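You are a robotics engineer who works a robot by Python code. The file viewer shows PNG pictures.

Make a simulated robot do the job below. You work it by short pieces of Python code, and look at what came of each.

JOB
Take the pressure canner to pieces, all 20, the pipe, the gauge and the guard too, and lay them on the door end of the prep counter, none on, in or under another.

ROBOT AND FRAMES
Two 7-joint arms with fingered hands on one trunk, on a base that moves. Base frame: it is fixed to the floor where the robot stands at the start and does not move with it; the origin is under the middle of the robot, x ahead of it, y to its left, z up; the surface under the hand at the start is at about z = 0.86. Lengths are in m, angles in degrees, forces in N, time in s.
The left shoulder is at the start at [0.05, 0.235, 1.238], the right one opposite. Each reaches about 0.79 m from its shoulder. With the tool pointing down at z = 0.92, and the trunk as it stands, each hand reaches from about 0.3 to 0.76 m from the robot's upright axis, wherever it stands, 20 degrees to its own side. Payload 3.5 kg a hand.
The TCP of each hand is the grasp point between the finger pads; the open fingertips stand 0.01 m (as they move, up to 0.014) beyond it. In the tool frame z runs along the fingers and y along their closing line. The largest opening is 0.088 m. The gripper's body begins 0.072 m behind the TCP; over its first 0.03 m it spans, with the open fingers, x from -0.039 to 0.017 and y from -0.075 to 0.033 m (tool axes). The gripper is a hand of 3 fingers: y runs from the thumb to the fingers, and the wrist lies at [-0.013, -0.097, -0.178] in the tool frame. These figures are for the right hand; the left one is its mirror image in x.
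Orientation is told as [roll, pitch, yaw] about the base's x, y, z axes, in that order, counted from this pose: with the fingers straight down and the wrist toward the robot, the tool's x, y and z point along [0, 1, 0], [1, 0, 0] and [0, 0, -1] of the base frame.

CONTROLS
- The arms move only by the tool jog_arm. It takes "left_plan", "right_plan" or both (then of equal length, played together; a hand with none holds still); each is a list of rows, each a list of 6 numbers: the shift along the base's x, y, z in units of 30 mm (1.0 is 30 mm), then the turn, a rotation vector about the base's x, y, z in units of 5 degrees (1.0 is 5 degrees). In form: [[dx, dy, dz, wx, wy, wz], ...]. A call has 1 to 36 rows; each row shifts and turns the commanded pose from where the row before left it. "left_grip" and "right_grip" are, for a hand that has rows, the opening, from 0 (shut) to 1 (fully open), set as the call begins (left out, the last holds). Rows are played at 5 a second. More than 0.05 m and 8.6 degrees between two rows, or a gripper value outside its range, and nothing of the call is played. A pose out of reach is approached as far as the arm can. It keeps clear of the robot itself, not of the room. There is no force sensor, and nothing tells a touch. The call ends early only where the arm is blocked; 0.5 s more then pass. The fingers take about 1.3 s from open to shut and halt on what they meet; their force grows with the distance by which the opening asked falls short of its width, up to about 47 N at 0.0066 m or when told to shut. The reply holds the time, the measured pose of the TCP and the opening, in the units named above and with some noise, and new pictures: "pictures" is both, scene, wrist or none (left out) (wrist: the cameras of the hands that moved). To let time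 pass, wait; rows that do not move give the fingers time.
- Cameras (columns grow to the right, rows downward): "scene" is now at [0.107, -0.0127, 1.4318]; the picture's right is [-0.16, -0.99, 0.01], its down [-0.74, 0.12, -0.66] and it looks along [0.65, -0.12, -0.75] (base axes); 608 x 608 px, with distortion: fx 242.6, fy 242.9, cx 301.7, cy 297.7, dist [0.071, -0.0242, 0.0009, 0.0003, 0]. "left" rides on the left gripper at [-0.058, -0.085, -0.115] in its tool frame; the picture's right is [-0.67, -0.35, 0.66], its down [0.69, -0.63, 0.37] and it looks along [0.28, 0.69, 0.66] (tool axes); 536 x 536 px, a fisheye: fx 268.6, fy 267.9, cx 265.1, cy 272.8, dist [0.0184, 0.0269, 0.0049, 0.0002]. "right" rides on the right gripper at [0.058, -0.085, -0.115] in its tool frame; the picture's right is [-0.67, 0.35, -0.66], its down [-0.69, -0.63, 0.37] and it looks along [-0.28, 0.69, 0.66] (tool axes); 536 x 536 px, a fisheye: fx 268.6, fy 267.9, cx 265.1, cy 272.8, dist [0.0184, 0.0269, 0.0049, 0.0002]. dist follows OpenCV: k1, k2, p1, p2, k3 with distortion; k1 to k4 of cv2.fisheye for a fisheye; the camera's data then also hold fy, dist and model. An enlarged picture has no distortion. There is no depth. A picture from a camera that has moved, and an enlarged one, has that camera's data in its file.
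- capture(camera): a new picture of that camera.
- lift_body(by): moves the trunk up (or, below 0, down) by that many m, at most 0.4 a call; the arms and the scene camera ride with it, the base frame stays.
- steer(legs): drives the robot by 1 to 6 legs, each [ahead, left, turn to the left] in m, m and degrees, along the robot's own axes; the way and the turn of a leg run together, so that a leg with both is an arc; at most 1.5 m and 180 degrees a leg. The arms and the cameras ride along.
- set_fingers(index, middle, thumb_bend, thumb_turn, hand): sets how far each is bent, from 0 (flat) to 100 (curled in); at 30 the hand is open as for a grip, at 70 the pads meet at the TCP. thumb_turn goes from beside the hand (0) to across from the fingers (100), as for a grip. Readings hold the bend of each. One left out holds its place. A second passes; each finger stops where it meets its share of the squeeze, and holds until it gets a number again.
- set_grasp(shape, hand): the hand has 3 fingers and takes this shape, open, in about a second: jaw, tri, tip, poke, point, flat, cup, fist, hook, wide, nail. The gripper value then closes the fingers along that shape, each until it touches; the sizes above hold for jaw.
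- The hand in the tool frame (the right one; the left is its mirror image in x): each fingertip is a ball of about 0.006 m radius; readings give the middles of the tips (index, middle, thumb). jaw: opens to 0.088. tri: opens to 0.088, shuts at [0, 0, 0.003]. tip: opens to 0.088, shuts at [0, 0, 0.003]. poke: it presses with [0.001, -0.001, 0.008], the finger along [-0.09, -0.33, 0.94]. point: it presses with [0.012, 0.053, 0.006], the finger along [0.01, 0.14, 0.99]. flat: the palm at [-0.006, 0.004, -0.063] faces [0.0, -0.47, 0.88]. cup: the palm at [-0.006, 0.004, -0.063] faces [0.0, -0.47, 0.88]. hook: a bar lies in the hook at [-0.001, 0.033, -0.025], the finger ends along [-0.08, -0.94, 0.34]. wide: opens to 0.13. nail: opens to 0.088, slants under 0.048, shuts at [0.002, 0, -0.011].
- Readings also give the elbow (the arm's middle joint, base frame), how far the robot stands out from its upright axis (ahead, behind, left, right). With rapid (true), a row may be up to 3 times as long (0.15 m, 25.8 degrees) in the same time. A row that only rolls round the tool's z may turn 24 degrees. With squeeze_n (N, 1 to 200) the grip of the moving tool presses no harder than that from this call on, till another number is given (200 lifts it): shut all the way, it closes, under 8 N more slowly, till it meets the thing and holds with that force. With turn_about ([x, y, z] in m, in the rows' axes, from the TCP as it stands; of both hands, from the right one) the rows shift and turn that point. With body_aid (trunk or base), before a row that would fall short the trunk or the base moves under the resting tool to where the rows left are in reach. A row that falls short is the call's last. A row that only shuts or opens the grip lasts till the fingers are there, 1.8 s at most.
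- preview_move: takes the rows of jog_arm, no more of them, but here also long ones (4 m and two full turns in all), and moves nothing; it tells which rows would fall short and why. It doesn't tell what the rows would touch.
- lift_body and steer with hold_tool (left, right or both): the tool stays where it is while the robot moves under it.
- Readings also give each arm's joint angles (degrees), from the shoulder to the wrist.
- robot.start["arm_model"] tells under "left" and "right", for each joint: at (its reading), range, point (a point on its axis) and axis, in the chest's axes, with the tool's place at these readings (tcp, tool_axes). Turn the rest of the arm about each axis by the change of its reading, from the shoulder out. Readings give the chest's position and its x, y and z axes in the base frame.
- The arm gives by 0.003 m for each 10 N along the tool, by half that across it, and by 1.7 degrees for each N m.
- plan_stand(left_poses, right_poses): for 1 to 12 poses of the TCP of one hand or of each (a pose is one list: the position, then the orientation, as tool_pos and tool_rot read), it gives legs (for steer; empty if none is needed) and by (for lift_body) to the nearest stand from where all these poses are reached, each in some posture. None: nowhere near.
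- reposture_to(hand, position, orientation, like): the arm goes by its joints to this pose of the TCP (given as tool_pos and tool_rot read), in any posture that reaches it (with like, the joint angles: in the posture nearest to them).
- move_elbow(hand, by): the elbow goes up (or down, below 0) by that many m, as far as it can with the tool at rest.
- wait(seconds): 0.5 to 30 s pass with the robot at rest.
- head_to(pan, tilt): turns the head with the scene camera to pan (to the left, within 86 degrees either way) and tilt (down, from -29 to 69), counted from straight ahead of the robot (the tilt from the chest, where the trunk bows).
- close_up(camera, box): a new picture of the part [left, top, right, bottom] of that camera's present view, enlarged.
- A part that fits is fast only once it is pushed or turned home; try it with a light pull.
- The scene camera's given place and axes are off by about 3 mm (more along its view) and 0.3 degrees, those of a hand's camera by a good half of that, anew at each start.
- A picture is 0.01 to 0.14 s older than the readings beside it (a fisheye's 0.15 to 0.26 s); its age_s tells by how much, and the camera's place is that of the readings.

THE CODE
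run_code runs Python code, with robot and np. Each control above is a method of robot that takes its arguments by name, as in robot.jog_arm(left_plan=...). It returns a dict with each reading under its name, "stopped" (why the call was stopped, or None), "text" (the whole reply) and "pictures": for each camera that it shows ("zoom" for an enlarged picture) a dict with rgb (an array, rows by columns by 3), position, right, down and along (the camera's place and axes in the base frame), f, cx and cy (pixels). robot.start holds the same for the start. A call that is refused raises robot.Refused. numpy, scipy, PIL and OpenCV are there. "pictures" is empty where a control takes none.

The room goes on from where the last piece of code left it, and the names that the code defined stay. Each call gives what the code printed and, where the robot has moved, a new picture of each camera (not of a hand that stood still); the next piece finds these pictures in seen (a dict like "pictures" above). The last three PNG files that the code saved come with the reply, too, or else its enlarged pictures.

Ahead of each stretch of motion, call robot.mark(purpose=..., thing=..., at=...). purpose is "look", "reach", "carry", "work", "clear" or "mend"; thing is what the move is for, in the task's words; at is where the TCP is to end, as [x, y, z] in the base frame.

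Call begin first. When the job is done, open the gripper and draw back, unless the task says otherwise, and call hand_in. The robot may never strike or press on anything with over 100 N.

Request:
begin()

```text
The code runs in /workdir/runs/start0.
time_s: 0.0
left_tool_pos: [0.4493, 0.2498, 1.24]
left_tool_rot: [-0.2, 0.0, 0.1]
left_opening: 0.0879
left_shape: jaw
left_bend: [30.0, 30.0, 30.0, 97.0]
left_fingertips: [[-0.0055, 0.0491, 0.0018], [0.0088, 0.0506, 0.0027], [0.0004, -0.0508, 0.001]]
left_joint angles: [80.9, 79.9, -39.4, 118.3, 119.4, -113.8, 94.1]
left_elbow: [0.2128, 0.4861, 1.3022]
right_tool_pos: [0.3899, -0.1075, 1.2462]
right_tool_rot: [0.0, 0.1, 0.0]
right_opening: 0.0875
right_shape: jaw
right_bend: [30.0, 30.0, 30.0, 97.0]
right_fingertips: [[0.0052, 0.0492, 0.0024], [-0.0093, 0.0502, 0.0028], [0.0001, -0.049, 0.0012]]
right_joint angles: [110.3, 65.1, -63.3, 125.7, -130.7, 115.3, -132.8]
right_elbow: [0.2606, -0.4025, 1.3797]
trunk travel left (down, up): [-0.3, 0.155]
robot x, y, heading: [-0.0021, -0.0007, 0.1]
stands out: [0.513, 0.23, 0.553, 0.465]
chest position: [-0.0073, -0.0001, 1.2252]
chest axes: [[0.9977, 0.0, -0.0672], [0.0, 1.0, -0.0005], [0.0672, 0.0005, 0.9977]]
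head pan, tilt: [-9.5, 44.8]
at 0 s; pictures: scene, right, left
```

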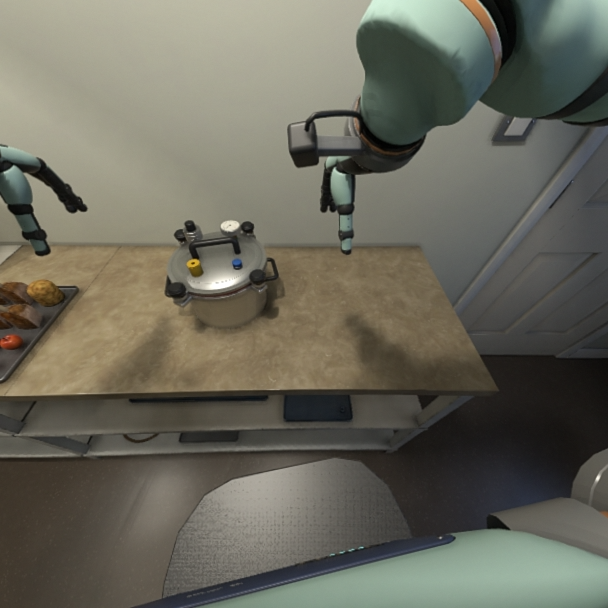

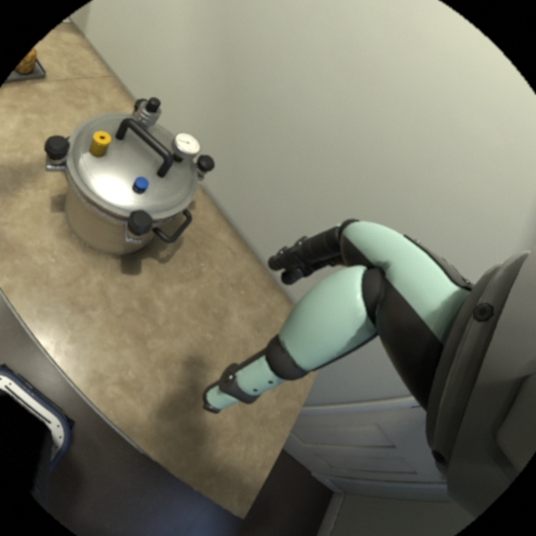

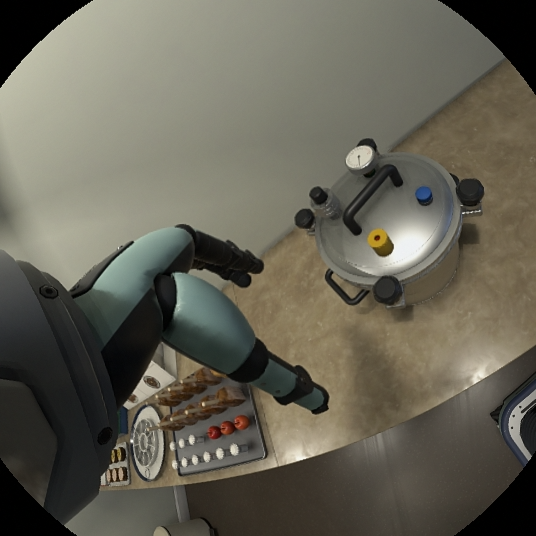

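```python
import os, json, pickle
from PIL import Image
import cv2
print(robot.start.keys())
print(json.dumps(robot.start['arm_model'],default=str))
for k,v in robot.start['pictures'].items():
    print(k,{a:b for a,b in v.items() if a!='rgb'})
Z={}
def cu(cam,box,name):
    r=robot.close_up(camera=cam,box=box)
    p=r['pictures']['zoom']; Z[name]=p
    Image.fromarray(p['rgb']).save(name+'.png')
    print(name,p['rgb'].shape,{a:b for a,b in p.items() if a!='rgb'})
    return p
cu('scene',[150,200,290,340],'s0')
cu('left',[290,125,490,325],'l0')
cu('right',[35,80,225,270],'r0')
```

```text
dict_keys(['stopped', 'text', 'time_s', 'left_tool_pos', 'left_tool_rot', 'left_opening', 'left_shape', 'left_bend', 'left_fingertips', 'left_joint angles', 'left_elbow', 'right_tool_pos', 'right_tool_rot', 'right_opening', 'right_shape', 'right_bend', 'right_fingertips', 'right_joint angles', 'right_elbow', 'trunk travel left (down, up)', 'robot x, y, heading', 'stands out', 'chest position', 'chest axes', 'head pan, tilt', 'pictures', 'arm_model'])
{"left": {"at": [80.94, 79.9, -39.37, 118.33, 119.37, -113.8, 94.11], "range": [[-66.0, 170.0], [-23.0, 147.0], [-147.0, 147.0], [2.0, 144.0], [-164.0, 164.0], [-164.0, 164.0], [-172.0, 172.0]], "point": [[0.0371, 0.1724, 0.0011], [0.0567, 0.2348, 0.0172], [0.0975, 0.3135, 0.0349], [0.2124, 0.4831, 0.0922], [0.2681, 0.4225, 0.1414], [0.3423, 0.2605, 0.2192], [0.3783, 0.2605, 0.1777]], "axis": [[0.0007, -0.9552, -0.296], [0.1552, -0.2923, 0.9436], [-0.4522, -0.8703, -0.1952], [0.5805, -0.121, -0.8053], [-0.3815, 0.8332, -0.4002], [-0.9802, 0.061, -0.1883], [-0.6554, -0.0002, 0.7553]], "slides": [false, false, false, false, false, false, false], "tcp": [0.4512, 0.2478, 0.0485], "tool_axes": [[-0.0009, 1.0, -0.0006], [0.9976, 0.001, 0.0689],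 [0.0689, -0.0005, -0.9976]]}, "right": {"at": [110.31, 65.15, -63.25, 125.7, -130.67, 115.34, -132.78], "range": [[-66.0, 170.0], [-23.0, 147.0], [-147.0, 147.0], [2.0, 144.0], [-164.0, 164.0], [-164.0, 164.0], [-172.0, 172.0]], "point": [[0.0371, -0.1736, 0.001], [0.0557, -0.2331, 0.0266], [0.1123, -0.291, 0.0666], [0.2579, -0.4041, 0.1729], [0.2815, -0.3152, 0.2004], [0.2837, -0.122, 0.2209], [0.3197, -0.1219, 0.1793]], "axis": [[-0.0007, -0.9555, 0.295], [0.3492, -0.2767, -0.8953], [0.627, -0.641, 0.4427], [-0.6252, -0.0751, 0.7768], [0.0115, 0.9944, 0.1054], [-0.1539, 0.5889, -0.7935], [0.6543, 0.0014, -0.7562]], "slides": [false, false, false, false, false, false, false], "tcp": [0.3924, -0.109, 0.05], "tool_axes": [[-0.0009, 1.0, 0.0011], [0.9977, 0.0008, 0.0675], [0.0675, 0.0012, -0.9977]]}}
scene {'position': array([ 0.107 , -0.0127,  1.4318]), 'right': array([-0.1647, -0.9863,  0.0116]), 'down': array([-0.7412,  0.116 , -0.6612]), 'along': array([ 0.6508, -0.1175, -0.7501]), 'f': 242.6, 'cx': 301.7, 'cy': 297.7, 'fy': 242.9, 'dist': array([ 0.071 , -0.0242,  0.0009,  0.0003,  0.    ]), 'model': 'radial', 'age_s': 0.113}
right {'position': array([ 0.3055, -0.0497,  1.3616]), 'right': array([ 0.3483, -0.6688,  0.6567]), 'down': array([-0.6308, -0.6855, -0.3635]), 'along': array([ 0.6933, -0.2878, -0.6608]), 'f': 268.6, 'cx': 265.1, 'cy': 272.8, 'fy': 267.9, 'dist': array([0.0184, 0.0269, 0.0049, 0.0002]), 'model': 'fisheye', 'age_s': 0.234}
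left {'position': array([0.3644, 0.192 , 1.3561]), 'right': array([-0.3475, -0.6721, -0.6538]), 'down': array([-0.6314,  0.6833, -0.3667]), 'along': array([ 0.6933,  0.2853, -0.6619]), 'f': 268.6, 'cx': 265.1, 'cy': 272.8, 'fy': 267.9, 'dist': array([0.0184, 0.0269, 0.0049, 0.0002]), 'model': 'fisheye', 'age_s': 0.174}
s0 (608, 608, 3) {'position': array([ 0.107 , -0.0127,  1.4318]), 'right': array([-0.1647, -0.9863,  0.0116]), 'down': array([-0.7412,  0.116 , -0.6612]), 'along': array([ 0.6508, -0.1175, -0.7501]), 'f': 1062.7, 'cx': 654.1, 'cy': 423.4, 'age_s': 0.113}
l0 (536, 536, 3) {'position': array([0.3644, 0.192 , 1.3561]), 'right': array([-0.3475, -0.6721, -0.6538]), 'down': array([-0.6314,  0.6833, -0.3667]), 'along': array([ 0.6933,  0.2853, -0.6619]), 'f': 487.1, 'cx': -45.9, 'cy': 398.4, 'age_s': 0.174}
r0 (536, 536, 3) {'position': array([ 0.3055, -0.0497,  1.3616]), 'right': array([ 0.3483, -0.6688,  0.6567]), 'down': array([-0.6308, -0.6855, -0.3635]), 'along': array([ 0.6933, -0.2878, -0.6608]), 'f': 446.9, 'cx': 602.9, 'cy': 523.5, 'age_s': 0.234}
at 0 s; pictures: s0.png, l0.png, r0.png
```

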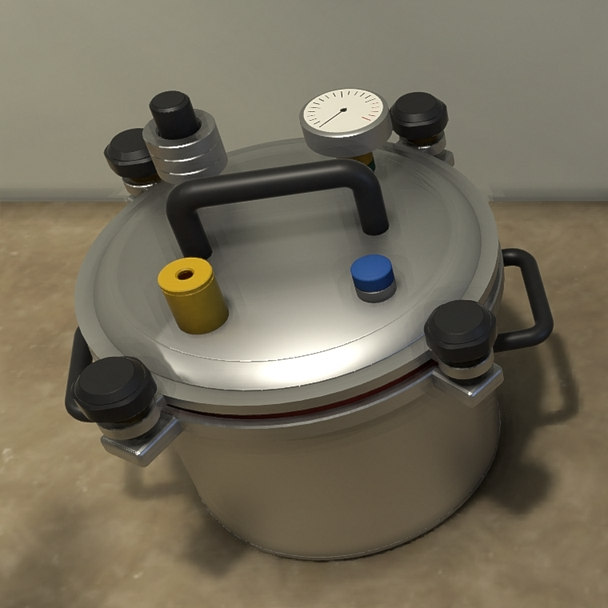

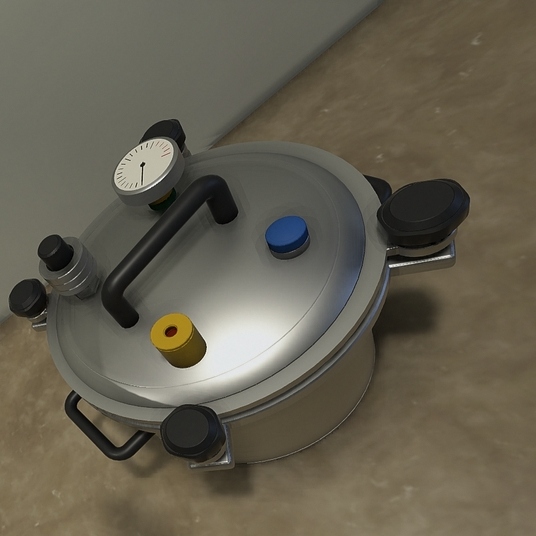

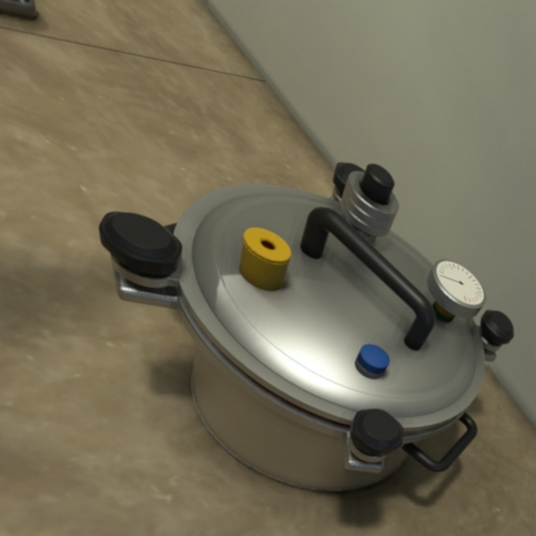

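```python
cu('scene',[168,213,218,263],'s1')
cu('scene',[212,213,262,263],'s2')
cu('scene',[160,255,215,310],'s3')
```

```text
s1 (608, 608, 3) {'position': array([ 0.107 , -0.0127,  1.4318]), 'right': array([-0.1647, -0.9863,  0.0116]), 'down': array([-0.7412,  0.116 , -0.6612]), 'along': array([ 0.6508, -0.1175, -0.7501]), 'f': 2989.9, 'cx': 1621.0, 'cy': 1027.7, 'age_s': 0.113}
s2 (608, 608, 3) {'position': array([ 0.107 , -0.0127,  1.4318]), 'right': array([-0.1647, -0.9863,  0.0116]), 'down': array([-0.7412,  0.116 , -0.6612]), 'along': array([ 0.6508, -0.1175, -0.7501]), 'f': 2978.5, 'cx': 1090.7, 'cy': 1029.5, 'age_s': 0.113}
s3 (608, 608, 3) {'position': array([ 0.107 , -0.0127,  1.4318]), 'right': array([-0.1647, -0.9863,  0.0116]), 'down': array([-0.7412,  0.116 , -0.6612]), 'along': array([ 0.6508, -0.1175, -0.7501]), 'f': 2713.4, 'cx': 1560.8, 'cy': 472.1, 'age_s': 0.113}
at 0 s; pictures: s1.png, s2.png, s3.png
```

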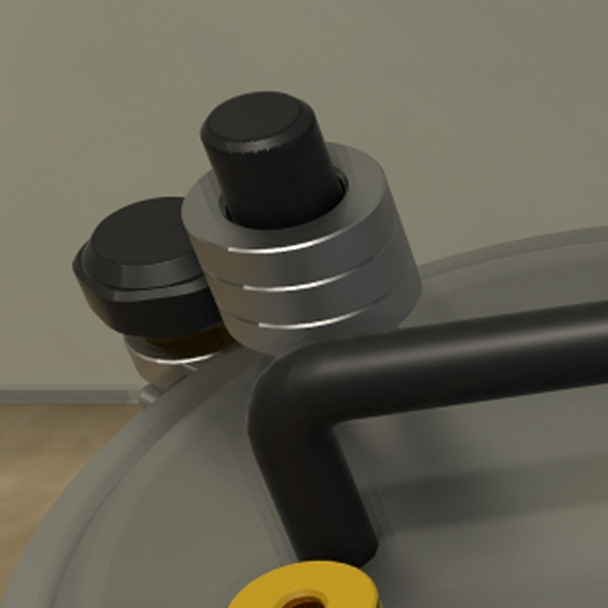

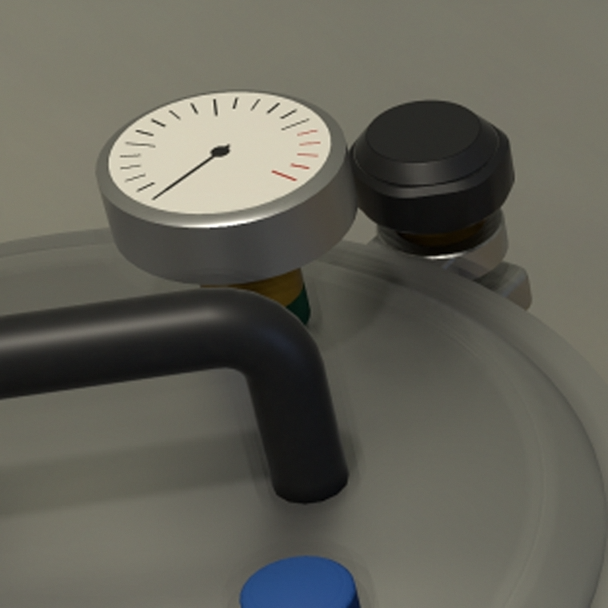

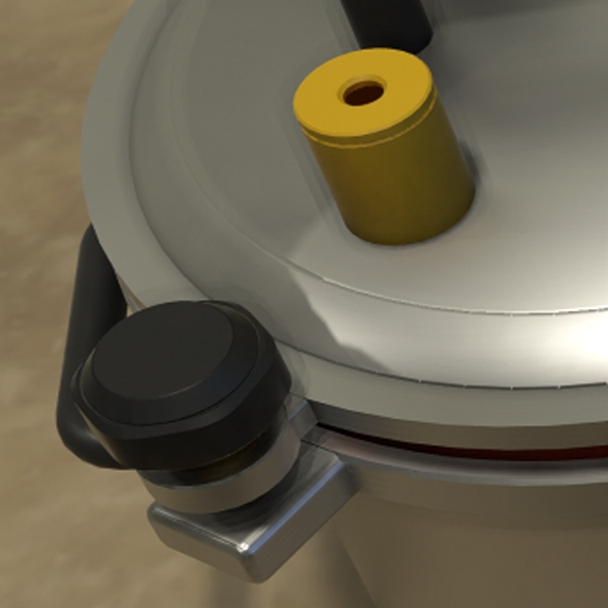

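```python
cu('scene',[226,250,281,305],'s4')
cu('left',[292,175,352,235],'l1')
cu('left',[335,130,395,190],'l2')
```

```text
s4 (608, 608, 3) {'position': array([ 0.107 , -0.0127,  1.4318]), 'right': array([-0.1647, -0.9863,  0.0116]), 'down': array([-0.7412,  0.116 , -0.6612]), 'along': array([ 0.6508, -0.1175, -0.7501]), 'f': 2689.9, 'cx': 835.7, 'cy': 526.9, 'age_s': 0.113}
l1 (536, 536, 3) {'position': array([0.3644, 0.192 , 1.3561]), 'right': array([-0.3475, -0.6721, -0.6538]), 'down': array([-0.6314,  0.6833, -0.3667]), 'along': array([ 0.6933,  0.2853, -0.6619]), 'f': 1999.5, 'cx': -182.7, 'cy': 804.3, 'age_s': 0.174}
l2 (536, 536, 3) {'position': array([0.3644, 0.192 , 1.3561]), 'right': array([-0.3475, -0.6721, -0.6538]), 'down': array([-0.6314,  0.6833, -0.3667]), 'along': array([ 0.6933,  0.2853, -0.6619]), 'f': 1738.7, 'cx': -470.7, 'cy': 1102.3, 'age_s': 0.174}
at 0 s; pictures: s4.png, l1.png, l2.png
```

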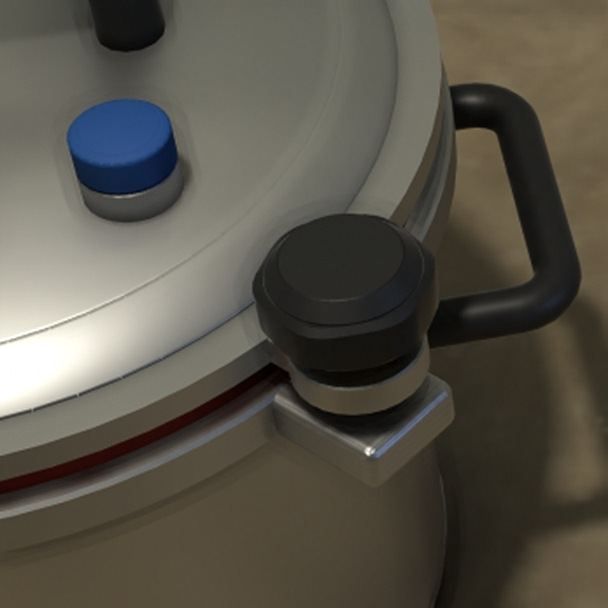

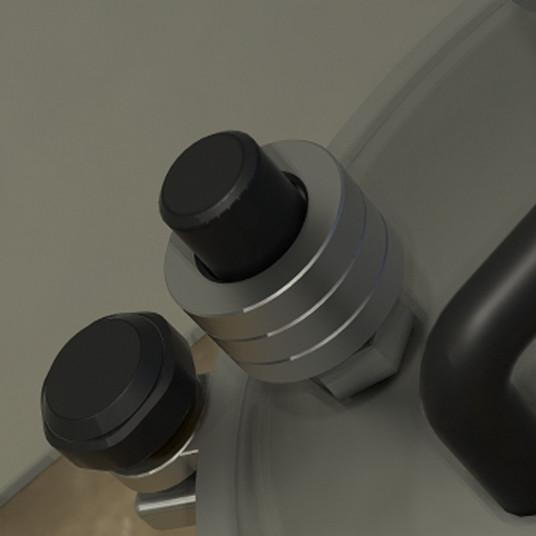

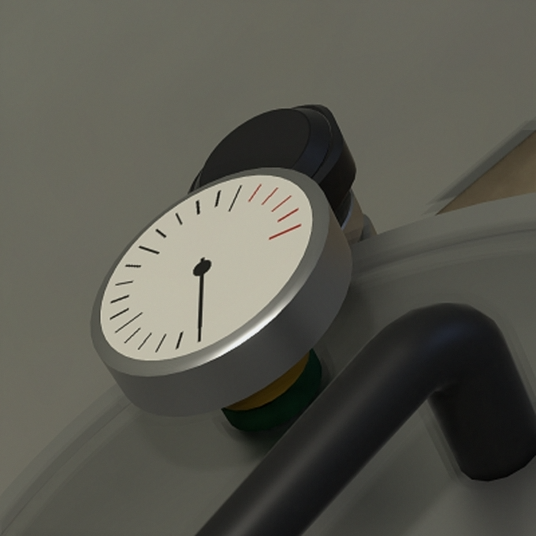

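```python
cu('left',[350,220,440,310],'l3')
cu('left',[405,160,490,245],'l4')
cu('right',[125,90,185,150],'r1')
```

```text
l3 (536, 536, 3) {'position': array([0.3644, 0.192 , 1.3561]), 'right': array([-0.3475, -0.6721, -0.6538]), 'down': array([-0.6314,  0.6833, -0.3667]), 'along': array([ 0.6933,  0.2853, -0.6619]), 'f': 1236.4, 'cx': -403.7, 'cy': 310.4, 'age_s': 0.174}
l4 (536, 536, 3) {'position': array([0.3644, 0.192 , 1.3561]), 'right': array([-0.3475, -0.6721, -0.6538]), 'down': array([-0.6314,  0.6833, -0.3667]), 'along': array([ 0.6933,  0.2853, -0.6619]), 'f': 947.5, 'cx': -541.5, 'cy': 592.5, 'age_s': 0.174}
r1 (536, 536, 3) {'position': array([ 0.3055, -0.0497,  1.3616]), 'right': array([ 0.3483, -0.6688,  0.6567]), 'down': array([-0.6308, -0.6855, -0.3635]), 'along': array([ 0.6933, -0.2878, -0.6608]), 'f': 1435.3, 'cx': 986.2, 'cy': 1261.5, 'age_s': 0.234}
at 0 s; pictures: l3.png, l4.png, r1.png
```

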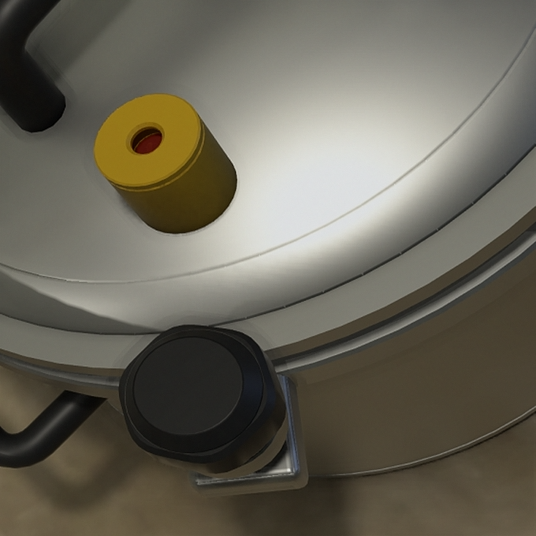

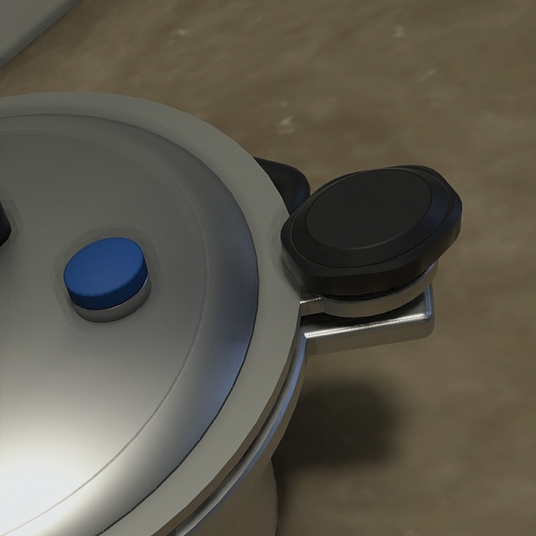

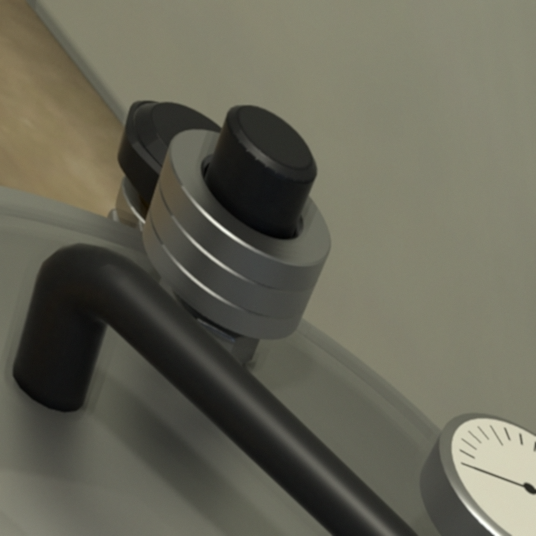

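```python
from scipy.spatial.transform import Rotation as Rot
from scipy.optimize import least_squares
np.set_printoptions(precision=4,suppress=True,linewidth=160)
def ray(p,u,v):
    fy=p.get('fy',p['f'])
    if 'model' in p and p.get('dist') is not None:
        K=np.array([[p['f'],0,p['cx']],[0,fy,p['cy']],[0,0,1.]])
        pt=np.array([[[u,v]]],float)
        if p['model']=='fisheye': x,y=cv2.fisheye.undistortPoints(pt,K,np.array(p['dist'],float))[0,0]
        else: x,y=cv2.undistortPointsIter(pt,K,np.array(p['dist'],float),None,None,(3,100,1e-9))[0,0]
    else: x,y=(u-p['cx'])/p['f'],(v-p['cy'])/fy
    d=x*np.array(p['right'])+y*np.array(p['down'])+np.array(p['along'])
    return np.array(p['position'],float),d/np.linalg.norm(d)
def proj(p,X):
    X=np.atleast_2d(np.array(X,float))-p['position']
    C=np.stack([X@p['right'],X@p['down'],X@p['along']],1)
    fy=p.get('fy',p['f'])
    if 'model' in p and p.get('dist') is not None:
        K=np.array([[p['f'],0,p['cx']],[0,fy,p['cy']],[0,0,1.]])
        if p['model']=='fisheye': o=cv2.fisheye.projectPoints(C[:,None,:],np.zeros(3),np.zeros(3),K,np.array(p['dist'],float))[0][:,0]
        else: o=cv2.projectPoints(C,np.zeros(3),np.zeros(3),K,np.array(p['dist'],float))[0][:,0]
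    else: o=np.stack([p['f']*C[:,0]/C[:,2]+p['cx'],fy*C[:,1]/C[:,2]+p['cy']],1)
    return o
def tri(*obs):
    A=np.zeros((3,3));b=np.zeros(3);rs=[]
    for p,u,v in obs:
        if isinstance(p,str): p=Z[p]
        o,d=ray(p,u,v);M=np.eye(3)-np.outer(d,d);A+=M;b+=M@o;rs.append((o,M))
    X=np.linalg.solve(A,b)
    return X,np.array([np.linalg.norm(M@(X-o)) for o,M in rs])*1000
def onz(p,u,v,z):
    if isinstance(p,str): p=Z[p]
    o,d=ray(p,u,v);return o+d*(z-o[2])/d[2]
for k,v in robot.start['pictures'].items(): Z['start_'+k]=v
print('blue',tri(('s4',121,133),('l4',105,266),('r0',373,356)))
print('yellow',tri(('s3',363,91),('l3',147,139),('r0',267,244)))
print('weight',tri(('s1',256,119),('l1',206,178),('r1',272,140)))
print('gauge',tri(('s2',220,151),('l2',202,266),('r0',460,283)))
print('kNL',tri(('s3',162,358),('l3',188,388),('r0',138,234)))
print('kNR',tri(('s4',341,258),('l4',368,209),('r0',377,428)))
print('kFR',tri(('s2',425,131),('r0',499,323),('l2',256,153)))
print('kFL',tri(('s1',150,230),('l1',104,370)))
print('corner',tri(('start_scene',498,390),('start_right',244,518)))
for uv in [(498,390),(420,246),(0,397),(300,392),(120,246),(25,247),(78,288),(3,380),(40,340)]:
    print(uv,onz('start_scene',*uv,0.86))
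cu('scene',[270,220,520,470],'s5')
cu('scene',[0,200,250,450],'s6')
```

```text
blue (array([0.5769, 0.0631, 1.048 ]), array([1.1793, 0.9811, 1.3611]))
yellow (array([0.5692, 0.1563, 1.0629]), array([1.0581, 1.1405, 1.8972]))
weight (array([0.6854, 0.1686, 1.0953]), array([0.6821, 1.5432, 2.0128]))
gauge (array([0.696 , 0.0754, 1.0737]), array([0.5141, 1.1457, 1.4474]))
kNL (array([0.5172, 0.1941, 1.0432]), array([0.8385, 0.0482, 0.8485]))
kNR (array([0.5322, 0.0178, 1.0446]), array([1.2275, 0.4346, 0.9889]))
kFR (array([0.7428, 0.0354, 1.0448]), array([1.0875, 0.7928, 0.3492]))
kFL (array([0.7203, 0.2101, 1.0487]), array([0.7664, 0.7664]))
corner (array([ 0.2551, -0.5063,  0.8551]), array([0.6121, 0.6121]))
(498, 390) [ 0.254 -0.503  0.86 ]
(420, 246) [ 0.793  -0.5923  0.86  ]
(0, 397) [0.4201 0.6006 0.86  ]
(300, 392) [ 0.3162 -0.0503  0.86  ]
(120, 246) [0.9564 0.5157 0.86  ]
(25, 247) [0.9939 0.832  0.86  ]
(78, 288) [0.7498 0.573  0.86  ]
(3, 380) [0.462  0.6169 0.86  ]
(40, 340) [0.565  0.5891 0.86  ]
s5 (608, 608, 3) {'position': array([ 0.107 , -0.0127,  1.4318]), 'right': array([-0.1647, -0.9863,  0.0116]), 'down': array([-0.7412,  0.116 , -0.6612]), 'along': array([ 0.6508, -0.1175, -0.7501]), 'f': 604.5, 'cx': 82.1, 'cy': 191.8, 'age_s': 0.113}
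s6 (608, 608, 3) {'position': array([ 0.107 , -0.0127,  1.4318]), 'right': array([-0.1647, -0.9863,  0.0116]), 'down': array([-0.7412,  0.116 , -0.6612]), 'along': array([ 0.6508, -0.1175, -0.7501]), 'f': 603.4, 'cx': 723.9, 'cy': 239.6, 'age_s': 0.113}
at 0 s; pictures: s5.png, s6.png
```

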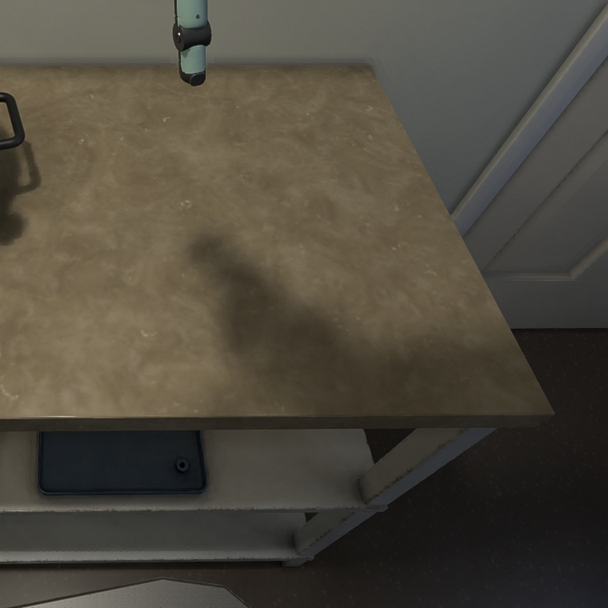

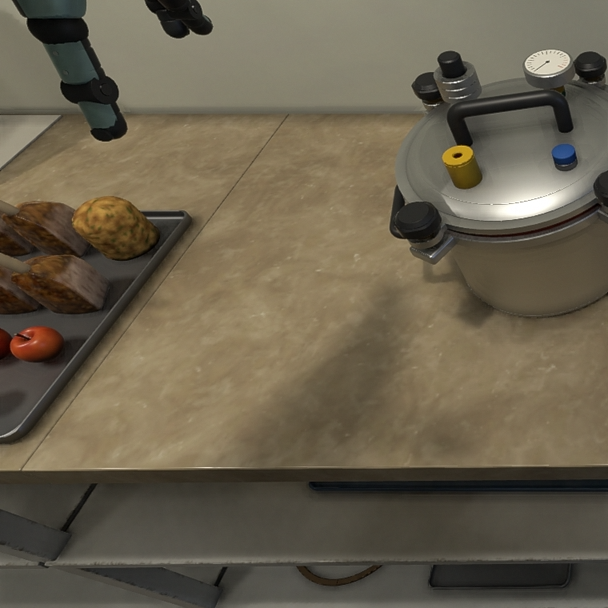

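```python
import time
R0=np.array([[0,1,0],[1,0,0],[0,0,-1.]]).T
def rpy2R(rpy): return Rot.from_euler('xyz',rpy,degrees=True).as_matrix()@R0
def R2rpy(R): return Rot.from_matrix(R@R0.T).as_euler('xyz',degrees=True)
AM=robot.start['arm_model']
def fk(hand,q,chestp,chestA,full=False):
    m=AM[hand];Rc=np.eye(3);tc=np.zeros(3);pts=[];axs=[]
    for i in range(7):
        a=np.array(m['axis'][i]);a=a/np.linalg.norm(a);p=np.array(m['point'][i])
        pts.append(Rc@p+tc);axs.append(Rc@a)
        Ri=Rot.from_rotvec(a*np.radians(q[i]-m['at'][i])).as_matrix()
        tc=tc+Rc@(p-Ri@p);Rc=Rc@Ri
    C=np.array(chestA).T
    P=C@(Rc@np.array(m['tcp'])+tc)+chestp;R=C@Rc@np.array(m['tool_axes']).T
    if full: return P,R,np.array(pts)@C.T+chestp,np.array(axs)@C.T
    return P,R
S=robot.start
for h in ['left','right']:
    P,R,pts,axs=fk(h,S[h+'_joint angles'],np.array(S['chest position']),S['chest axes'],True)
    print(h,P,R2rpy(R));print(pts); print(np.linalg.norm(pts[3]-pts[1]),np.linalg.norm(pts[5]-pts[3]))
for z in (0.2,0.3,0.4): print(z,onz('start_scene',330,459,z),onz('start_scene',205,497,z),onz('start_scene',390,490,z))
r=robot.preview_move(right_plan=[[ (0.532-0.39)/0.03,(0.018+0.1075)/0.03,(1.035-1.246)/0.03,0,0,0]]+[[0,0,0,0,0,4]]*10)
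print(r['text'])
r=robot.preview_move(right_plan=[[ (0.532-0.39)/0.03,(0.018+0.1075)/0.03,(1.035-1.246)/0.03,0,0,0]]+[[0,0,0,0,0,-4]]*10)
print(r['text']); print(r.keys())
```

```text
left [0.4461 0.2479 1.2427] [-0.0656 -0.0046  0.0794]
[[0.0298 0.1723 1.2237]
 [0.0504 0.2347 1.2384]
 [0.0923 0.3134 1.2533]
 [0.2108 0.4831 1.3025]
 [0.2698 0.4225 1.3478]
 [0.3492 0.2606 1.4205]
 [0.3823 0.2606 1.3766]]
0.30252385154750044 0.2873137088183656
right [ 0.3877 -0.1089  1.2484] [-0.0128 -0.015   0.1145]
[[ 0.0298 -0.1737  1.2238]
 [ 0.0501 -0.2332  1.2481]
 [ 0.1093 -0.291   1.2842]
 [ 0.2618 -0.4039  1.3805]
 [ 0.2872 -0.315   1.4062]
 [ 0.2907 -0.1217  1.4263]
 [ 0.3238 -0.1217  1.3823]]
0.30252643271542834 0.2873157783669376
0.2 [ 0.2676 -0.1745  0.2   ] [0.233  0.3269 0.2   ] [ 0.1357 -0.3819  0.2   ]
0.3 [ 0.2545 -0.1613  0.3   ] [0.2227 0.2994 0.3   ] [ 0.1334 -0.3519  0.3   ]
0.4 [ 0.2415 -0.1482  0.4   ] [0.2125 0.2718 0.4   ] [ 0.131  -0.3219  0.4   ]
right hand would fall short: row 4, 5, 6, 7, 8, 9, 10, 11 (row 4: joint 7 at its end (1 is at the shoulder); short by 0.001 m and 6.0 degrees; no clear posture reaches the last pose from here; it does with the base 0.071 m ahead and 0.071 to the left; it does with the tool turned by [10.0, -28.0, 0.0] degrees about the base axes; with body_aid the robot looks for a place from which the rows are in reach)
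right fingertips at the last pose, as now bent (base frame): [[0.487, -0.004, 1.034], [0.481, 0.008, 1.033], [0.578, 0.034, 1.036]]
right hand would fall short: row 6, 7, 8, 9, 10, 11 (row 6: the arm is stretched; short by 0.0 m and 6.0 degrees; the last pose is in reach with the trunk moved by -0.15 m; with body_aid the robot looks for a place from which the rows are in reach)
right fingertips at the last pose, as now bent (base frame): [[0.483, 0.029, 1.034], [0.487, 0.043, 1.033], [0.578, 0.0, 1.036]]
dict_keys(['stopped', 'text', 'right hand would fall short', 'right fingertips at the last pose, as now bent (base frame)', 'pictures'])
at 0 s; pictures: scene
```

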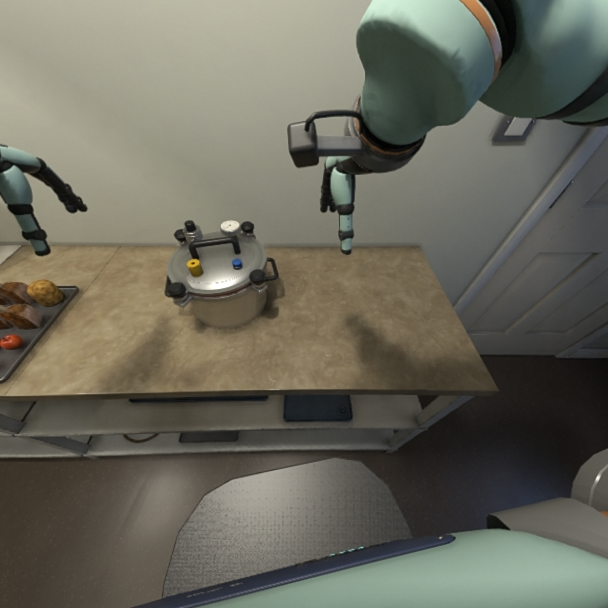

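```python
cu('scene',[150,350,450,608],'s7')
cu('right',[0,300,200,500],'r2')
cu('left',[400,330,536,500],'l5')
for poses in ([[0.743,0.035,1.035,0,0,y] for y in (-60,0,60,90)],[[0.72,0.21,1.035,0,0,y] for y in (-60,0,60,90)],[[0.72,0.21,1.035,0,0,y] for y in (-60,0,60,90)]+[[0.65,-0.45,0.87,0,0,-20]]):
    print(robot.plan_stand(right_poses=poses)['text'])
```

```text
s7 (608, 608, 3) {'position': array([ 0.107 , -0.0127,  1.4318]), 'right': array([-0.1647, -0.9863,  0.0116]), 'down': array([-0.7412,  0.116 , -0.6612]), 'along': array([ 0.6508, -0.1175, -0.7501]), 'f': 504.2, 'cx': 307.4, 'cy': -55.0, 'age_s': 0.113}
r2 (536, 536, 3) {'position': array([ 0.3055, -0.0497,  1.3616]), 'right': array([ 0.3483, -0.6688,  0.6567]), 'down': array([-0.6308, -0.6855, -0.3635]), 'along': array([ 0.6933, -0.2878, -0.6608]), 'f': 262.7, 'cx': 563.1, 'cy': -27.5, 'age_s': 0.234}
l5 (536, 536, 3) {'position': array([0.3644, 0.192 , 1.3561]), 'right': array([-0.3475, -0.6721, -0.6538]), 'down': array([-0.6314,  0.6833, -0.3667]), 'along': array([ 0.6933,  0.2853, -0.6619]), 'f': 280.8, 'cx': -66.2, 'cy': -66.2, 'age_s': 0.174}
legs: [[0.075, 0.0, 0.0], [0.0, 0.0, 90.0]]
by: 0.0
legs: [[0.075, 0.225, 0.0], [0.0, 0.0, 60.0]]
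by: 0.0
legs: [[0.0, 0.0, 60.0]]
by: -0.1
at 0 s; pictures: scene, s7.png, r2.png, l5.png
```

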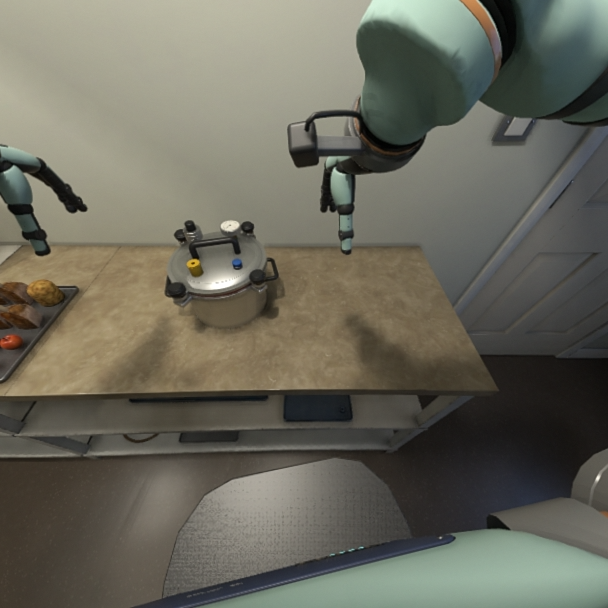

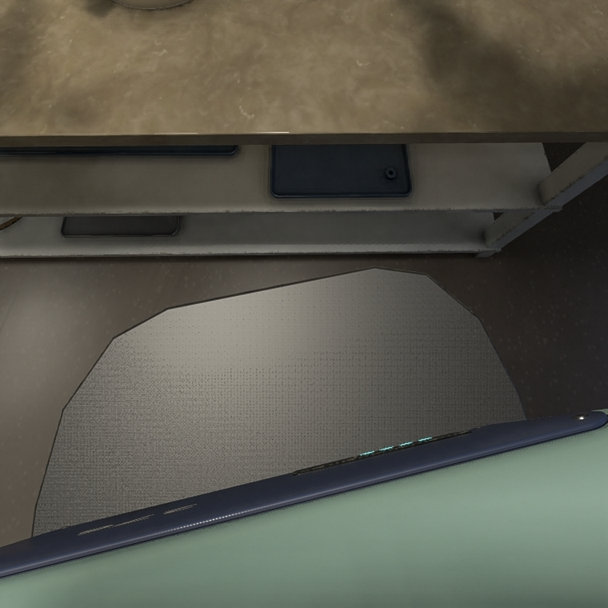

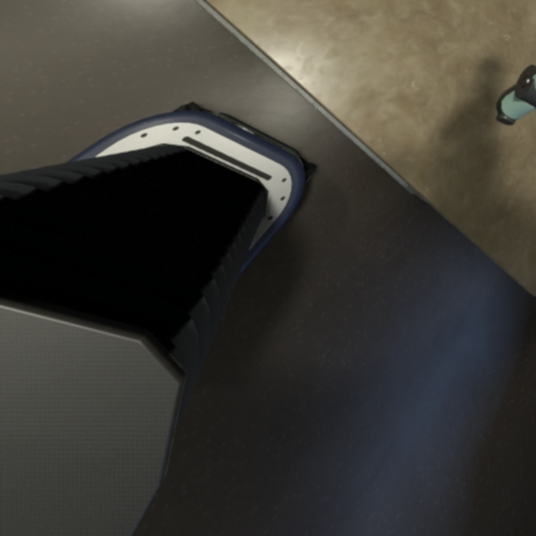

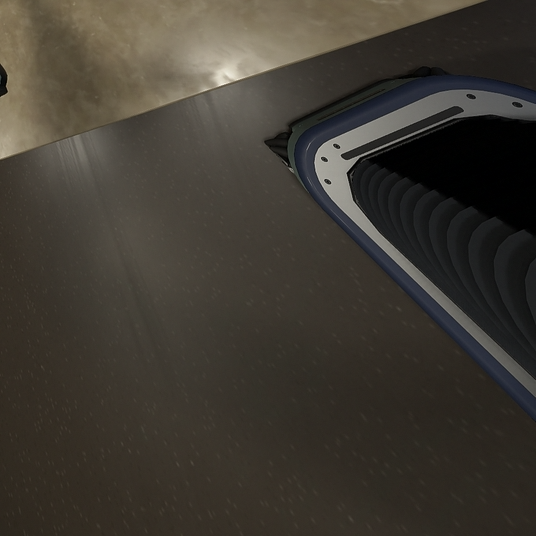

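```python
print(tri(('r2',190,105),('l5',266,142)));print(tri(('r2',316,167),('l5',440,68)))
print(tri(('r2',200,140),('l5',343,156)));print(tri(('r2',269,178),('l5',462,110)))
# shelf edges
for z in (0,0.1,0.15,0.2): print(z,onz('s7',487,256,z),onz('s7',0,258,z))
for z in (0.4,0.45,0.5,0.55): print(z,onz('s7',560,209,z),onz('s7',0,214,z))
for z in (0.855,0.86): print(z,onz('s7',607,131,z),onz('s7',0,135,z))
print(onz('s5',297,566,0),onz('s5',497,428,0.83))
for by,poses in ((0,[[0.743,0.035,1.035,0,0,y] for y in (0,30)]),(0,[[0.72,0.21,1.035,0,0,y] for y in (30,)]),(0,[[0.72,0.21,1.035,0,0,y] for y in (0,30,60)])):
    print(robot.plan_stand(right_poses=poses)['text'])
print(robot.plan_stand(left_poses=[[0.72,0.21,1.035,0,0,y] for y in (-60,0,60)])['text'])
```

```text
(array([0.2165, 0.1899, 0.0135]), array([1.7133, 1.7133]))
(array([ 0.2195, -0.1857,  0.089 ]), array([2.7965, 2.7965]))
(array([0.1674, 0.0903, 0.1168]), array([6.7142, 6.7142]))
(array([ 0.1764, -0.1001,  0.2306]), array([1.1735, 1.1735]))
0 [ 0.2745 -0.5057  0.    ] [0.4639 0.6689 0.    ]
0.1 [ 0.2628 -0.4713  0.1   ] [0.439  0.6213 0.1   ]
0.15 [ 0.2569 -0.454   0.15  ] [0.4265 0.5975 0.15  ]
0.2 [ 0.2511 -0.4368  0.2   ] [0.4141 0.5737 0.2   ]
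0.4 [ 0.2775 -0.5339  0.4   ] [0.4377 0.4946 0.4   ]
0.45 [ 0.2692 -0.5087  0.45  ] [0.4217 0.47   0.45  ]
0.5 [ 0.261  -0.4834  0.5   ] [0.4057 0.4454 0.5   ]
0.55 [ 0.2527 -0.4582  0.55  ] [0.3896 0.4208 0.55  ]
0.855 [ 0.2703 -0.3988  0.855 ] [0.3775 0.2897 0.855 ]
0.86 [ 0.2689 -0.3955  0.86  ] [0.3751 0.287  0.86  ]
[ 0.2724 -0.5039  0.    ] [ 0.2563 -0.4633  0.83  ]
legs: [[0.0, 0.0, 60.0]]
by: 0.0
legs: [[0.0, 0.0, 60.0]]
by: 0.0
legs: [[0.0, 0.0, 60.0]]
by: -0.1
legs: [[0.075, 0.075, 0.0], [0.0, 0.0, -15.0]]
by: -0.1
at 0 s; pictures: scene
```

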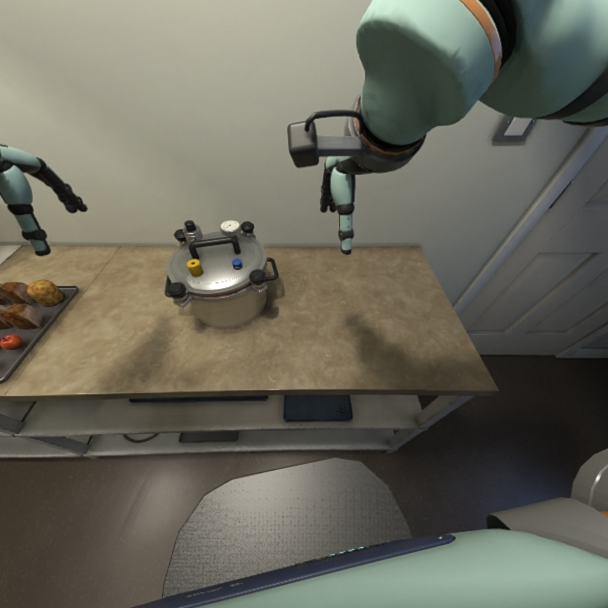

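```python
cu('scene',[270,110,420,260],'s8')
cu('scene',[0,135,130,265],'s9')
cu('left',[80,180,350,450],'l6')
for h in ['left','right']:
    P=np.array(S[h+'_tool_pos']);R=rpy2R(S[h+'_tool_rot'])
    T=np.array(S[h+'_fingertips'])@R.T+P
    print(h,T,proj(Z['start_'+h],T),proj(Z['start_scene'],T))
    if h=='left': print('l6',proj(Z['l6'],T),'s9',proj(Z['s9'],T))
    else: print('s8',proj(Z['s8'],T))
```

```text
s8 (608, 608, 3) {'position': array([ 0.107 , -0.0127,  1.4318]), 'right': array([-0.1647, -0.9863,  0.0116]), 'down': array([-0.7412,  0.116 , -0.6612]), 'along': array([ 0.6508, -0.1175, -0.7501]), 'f': 996.6, 'cx': 129.7, 'cy': 753.7, 'age_s': 0.113}
s9 (608, 608, 3) {'position': array([ 0.107 , -0.0127,  1.4318]), 'right': array([-0.1647, -0.9863,  0.0116]), 'down': array([-0.7412,  0.116 , -0.6612]), 'along': array([ 0.6508, -0.1175, -0.7501]), 'f': 1182.3, 'cx': 1407.7, 'cy': 760.9, 'age_s': 0.113}
l6 (536, 536, 3) {'position': array([0.3644, 0.192 , 1.3561]), 'right': array([-0.3475, -0.6721, -0.6538]), 'down': array([-0.6314,  0.6833, -0.3667]), 'along': array([ 0.6933,  0.2853, -0.6619]), 'f': 402.0, 'cx': 382.2, 'cy': 169.9, 'age_s': 0.174}
left [[0.4984 0.2444 1.2382]
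 [0.4999 0.2587 1.2373]
 [0.3985 0.2501 1.239 ]] [[258.3086 264.7388]
 [245.2249 277.8128]
 [318.776  400.3245]] [[ 82.6796 207.2811]
 [ 72.4695 207.9587]
 [ 42.642  249.2279]]
l6 [[372.0308 157.7978]
 [352.3992 177.4359]
 [469.8094 378.588 ]] s9 [[383.559  337.8493]
 [337.6251 341.6571]
 [202.0008 534.5557]]
right [[ 0.4391 -0.1023  1.2437]
 [ 0.4401 -0.1168  1.2433]
 [ 0.3409 -0.1074  1.2451]] [[271.3105 265.0642]
 [284.8805 278.5352]
 [211.5354 397.1512]] [[322.6667 209.6666]
 [331.8735 208.8144]
 [344.0499 248.7383]]
s8 [[215.0525 395.4809]
 [252.465  392.2452]
 [302.8511 553.6762]]
at 0 s; pictures: s8.png, s9.png, l6.png
```

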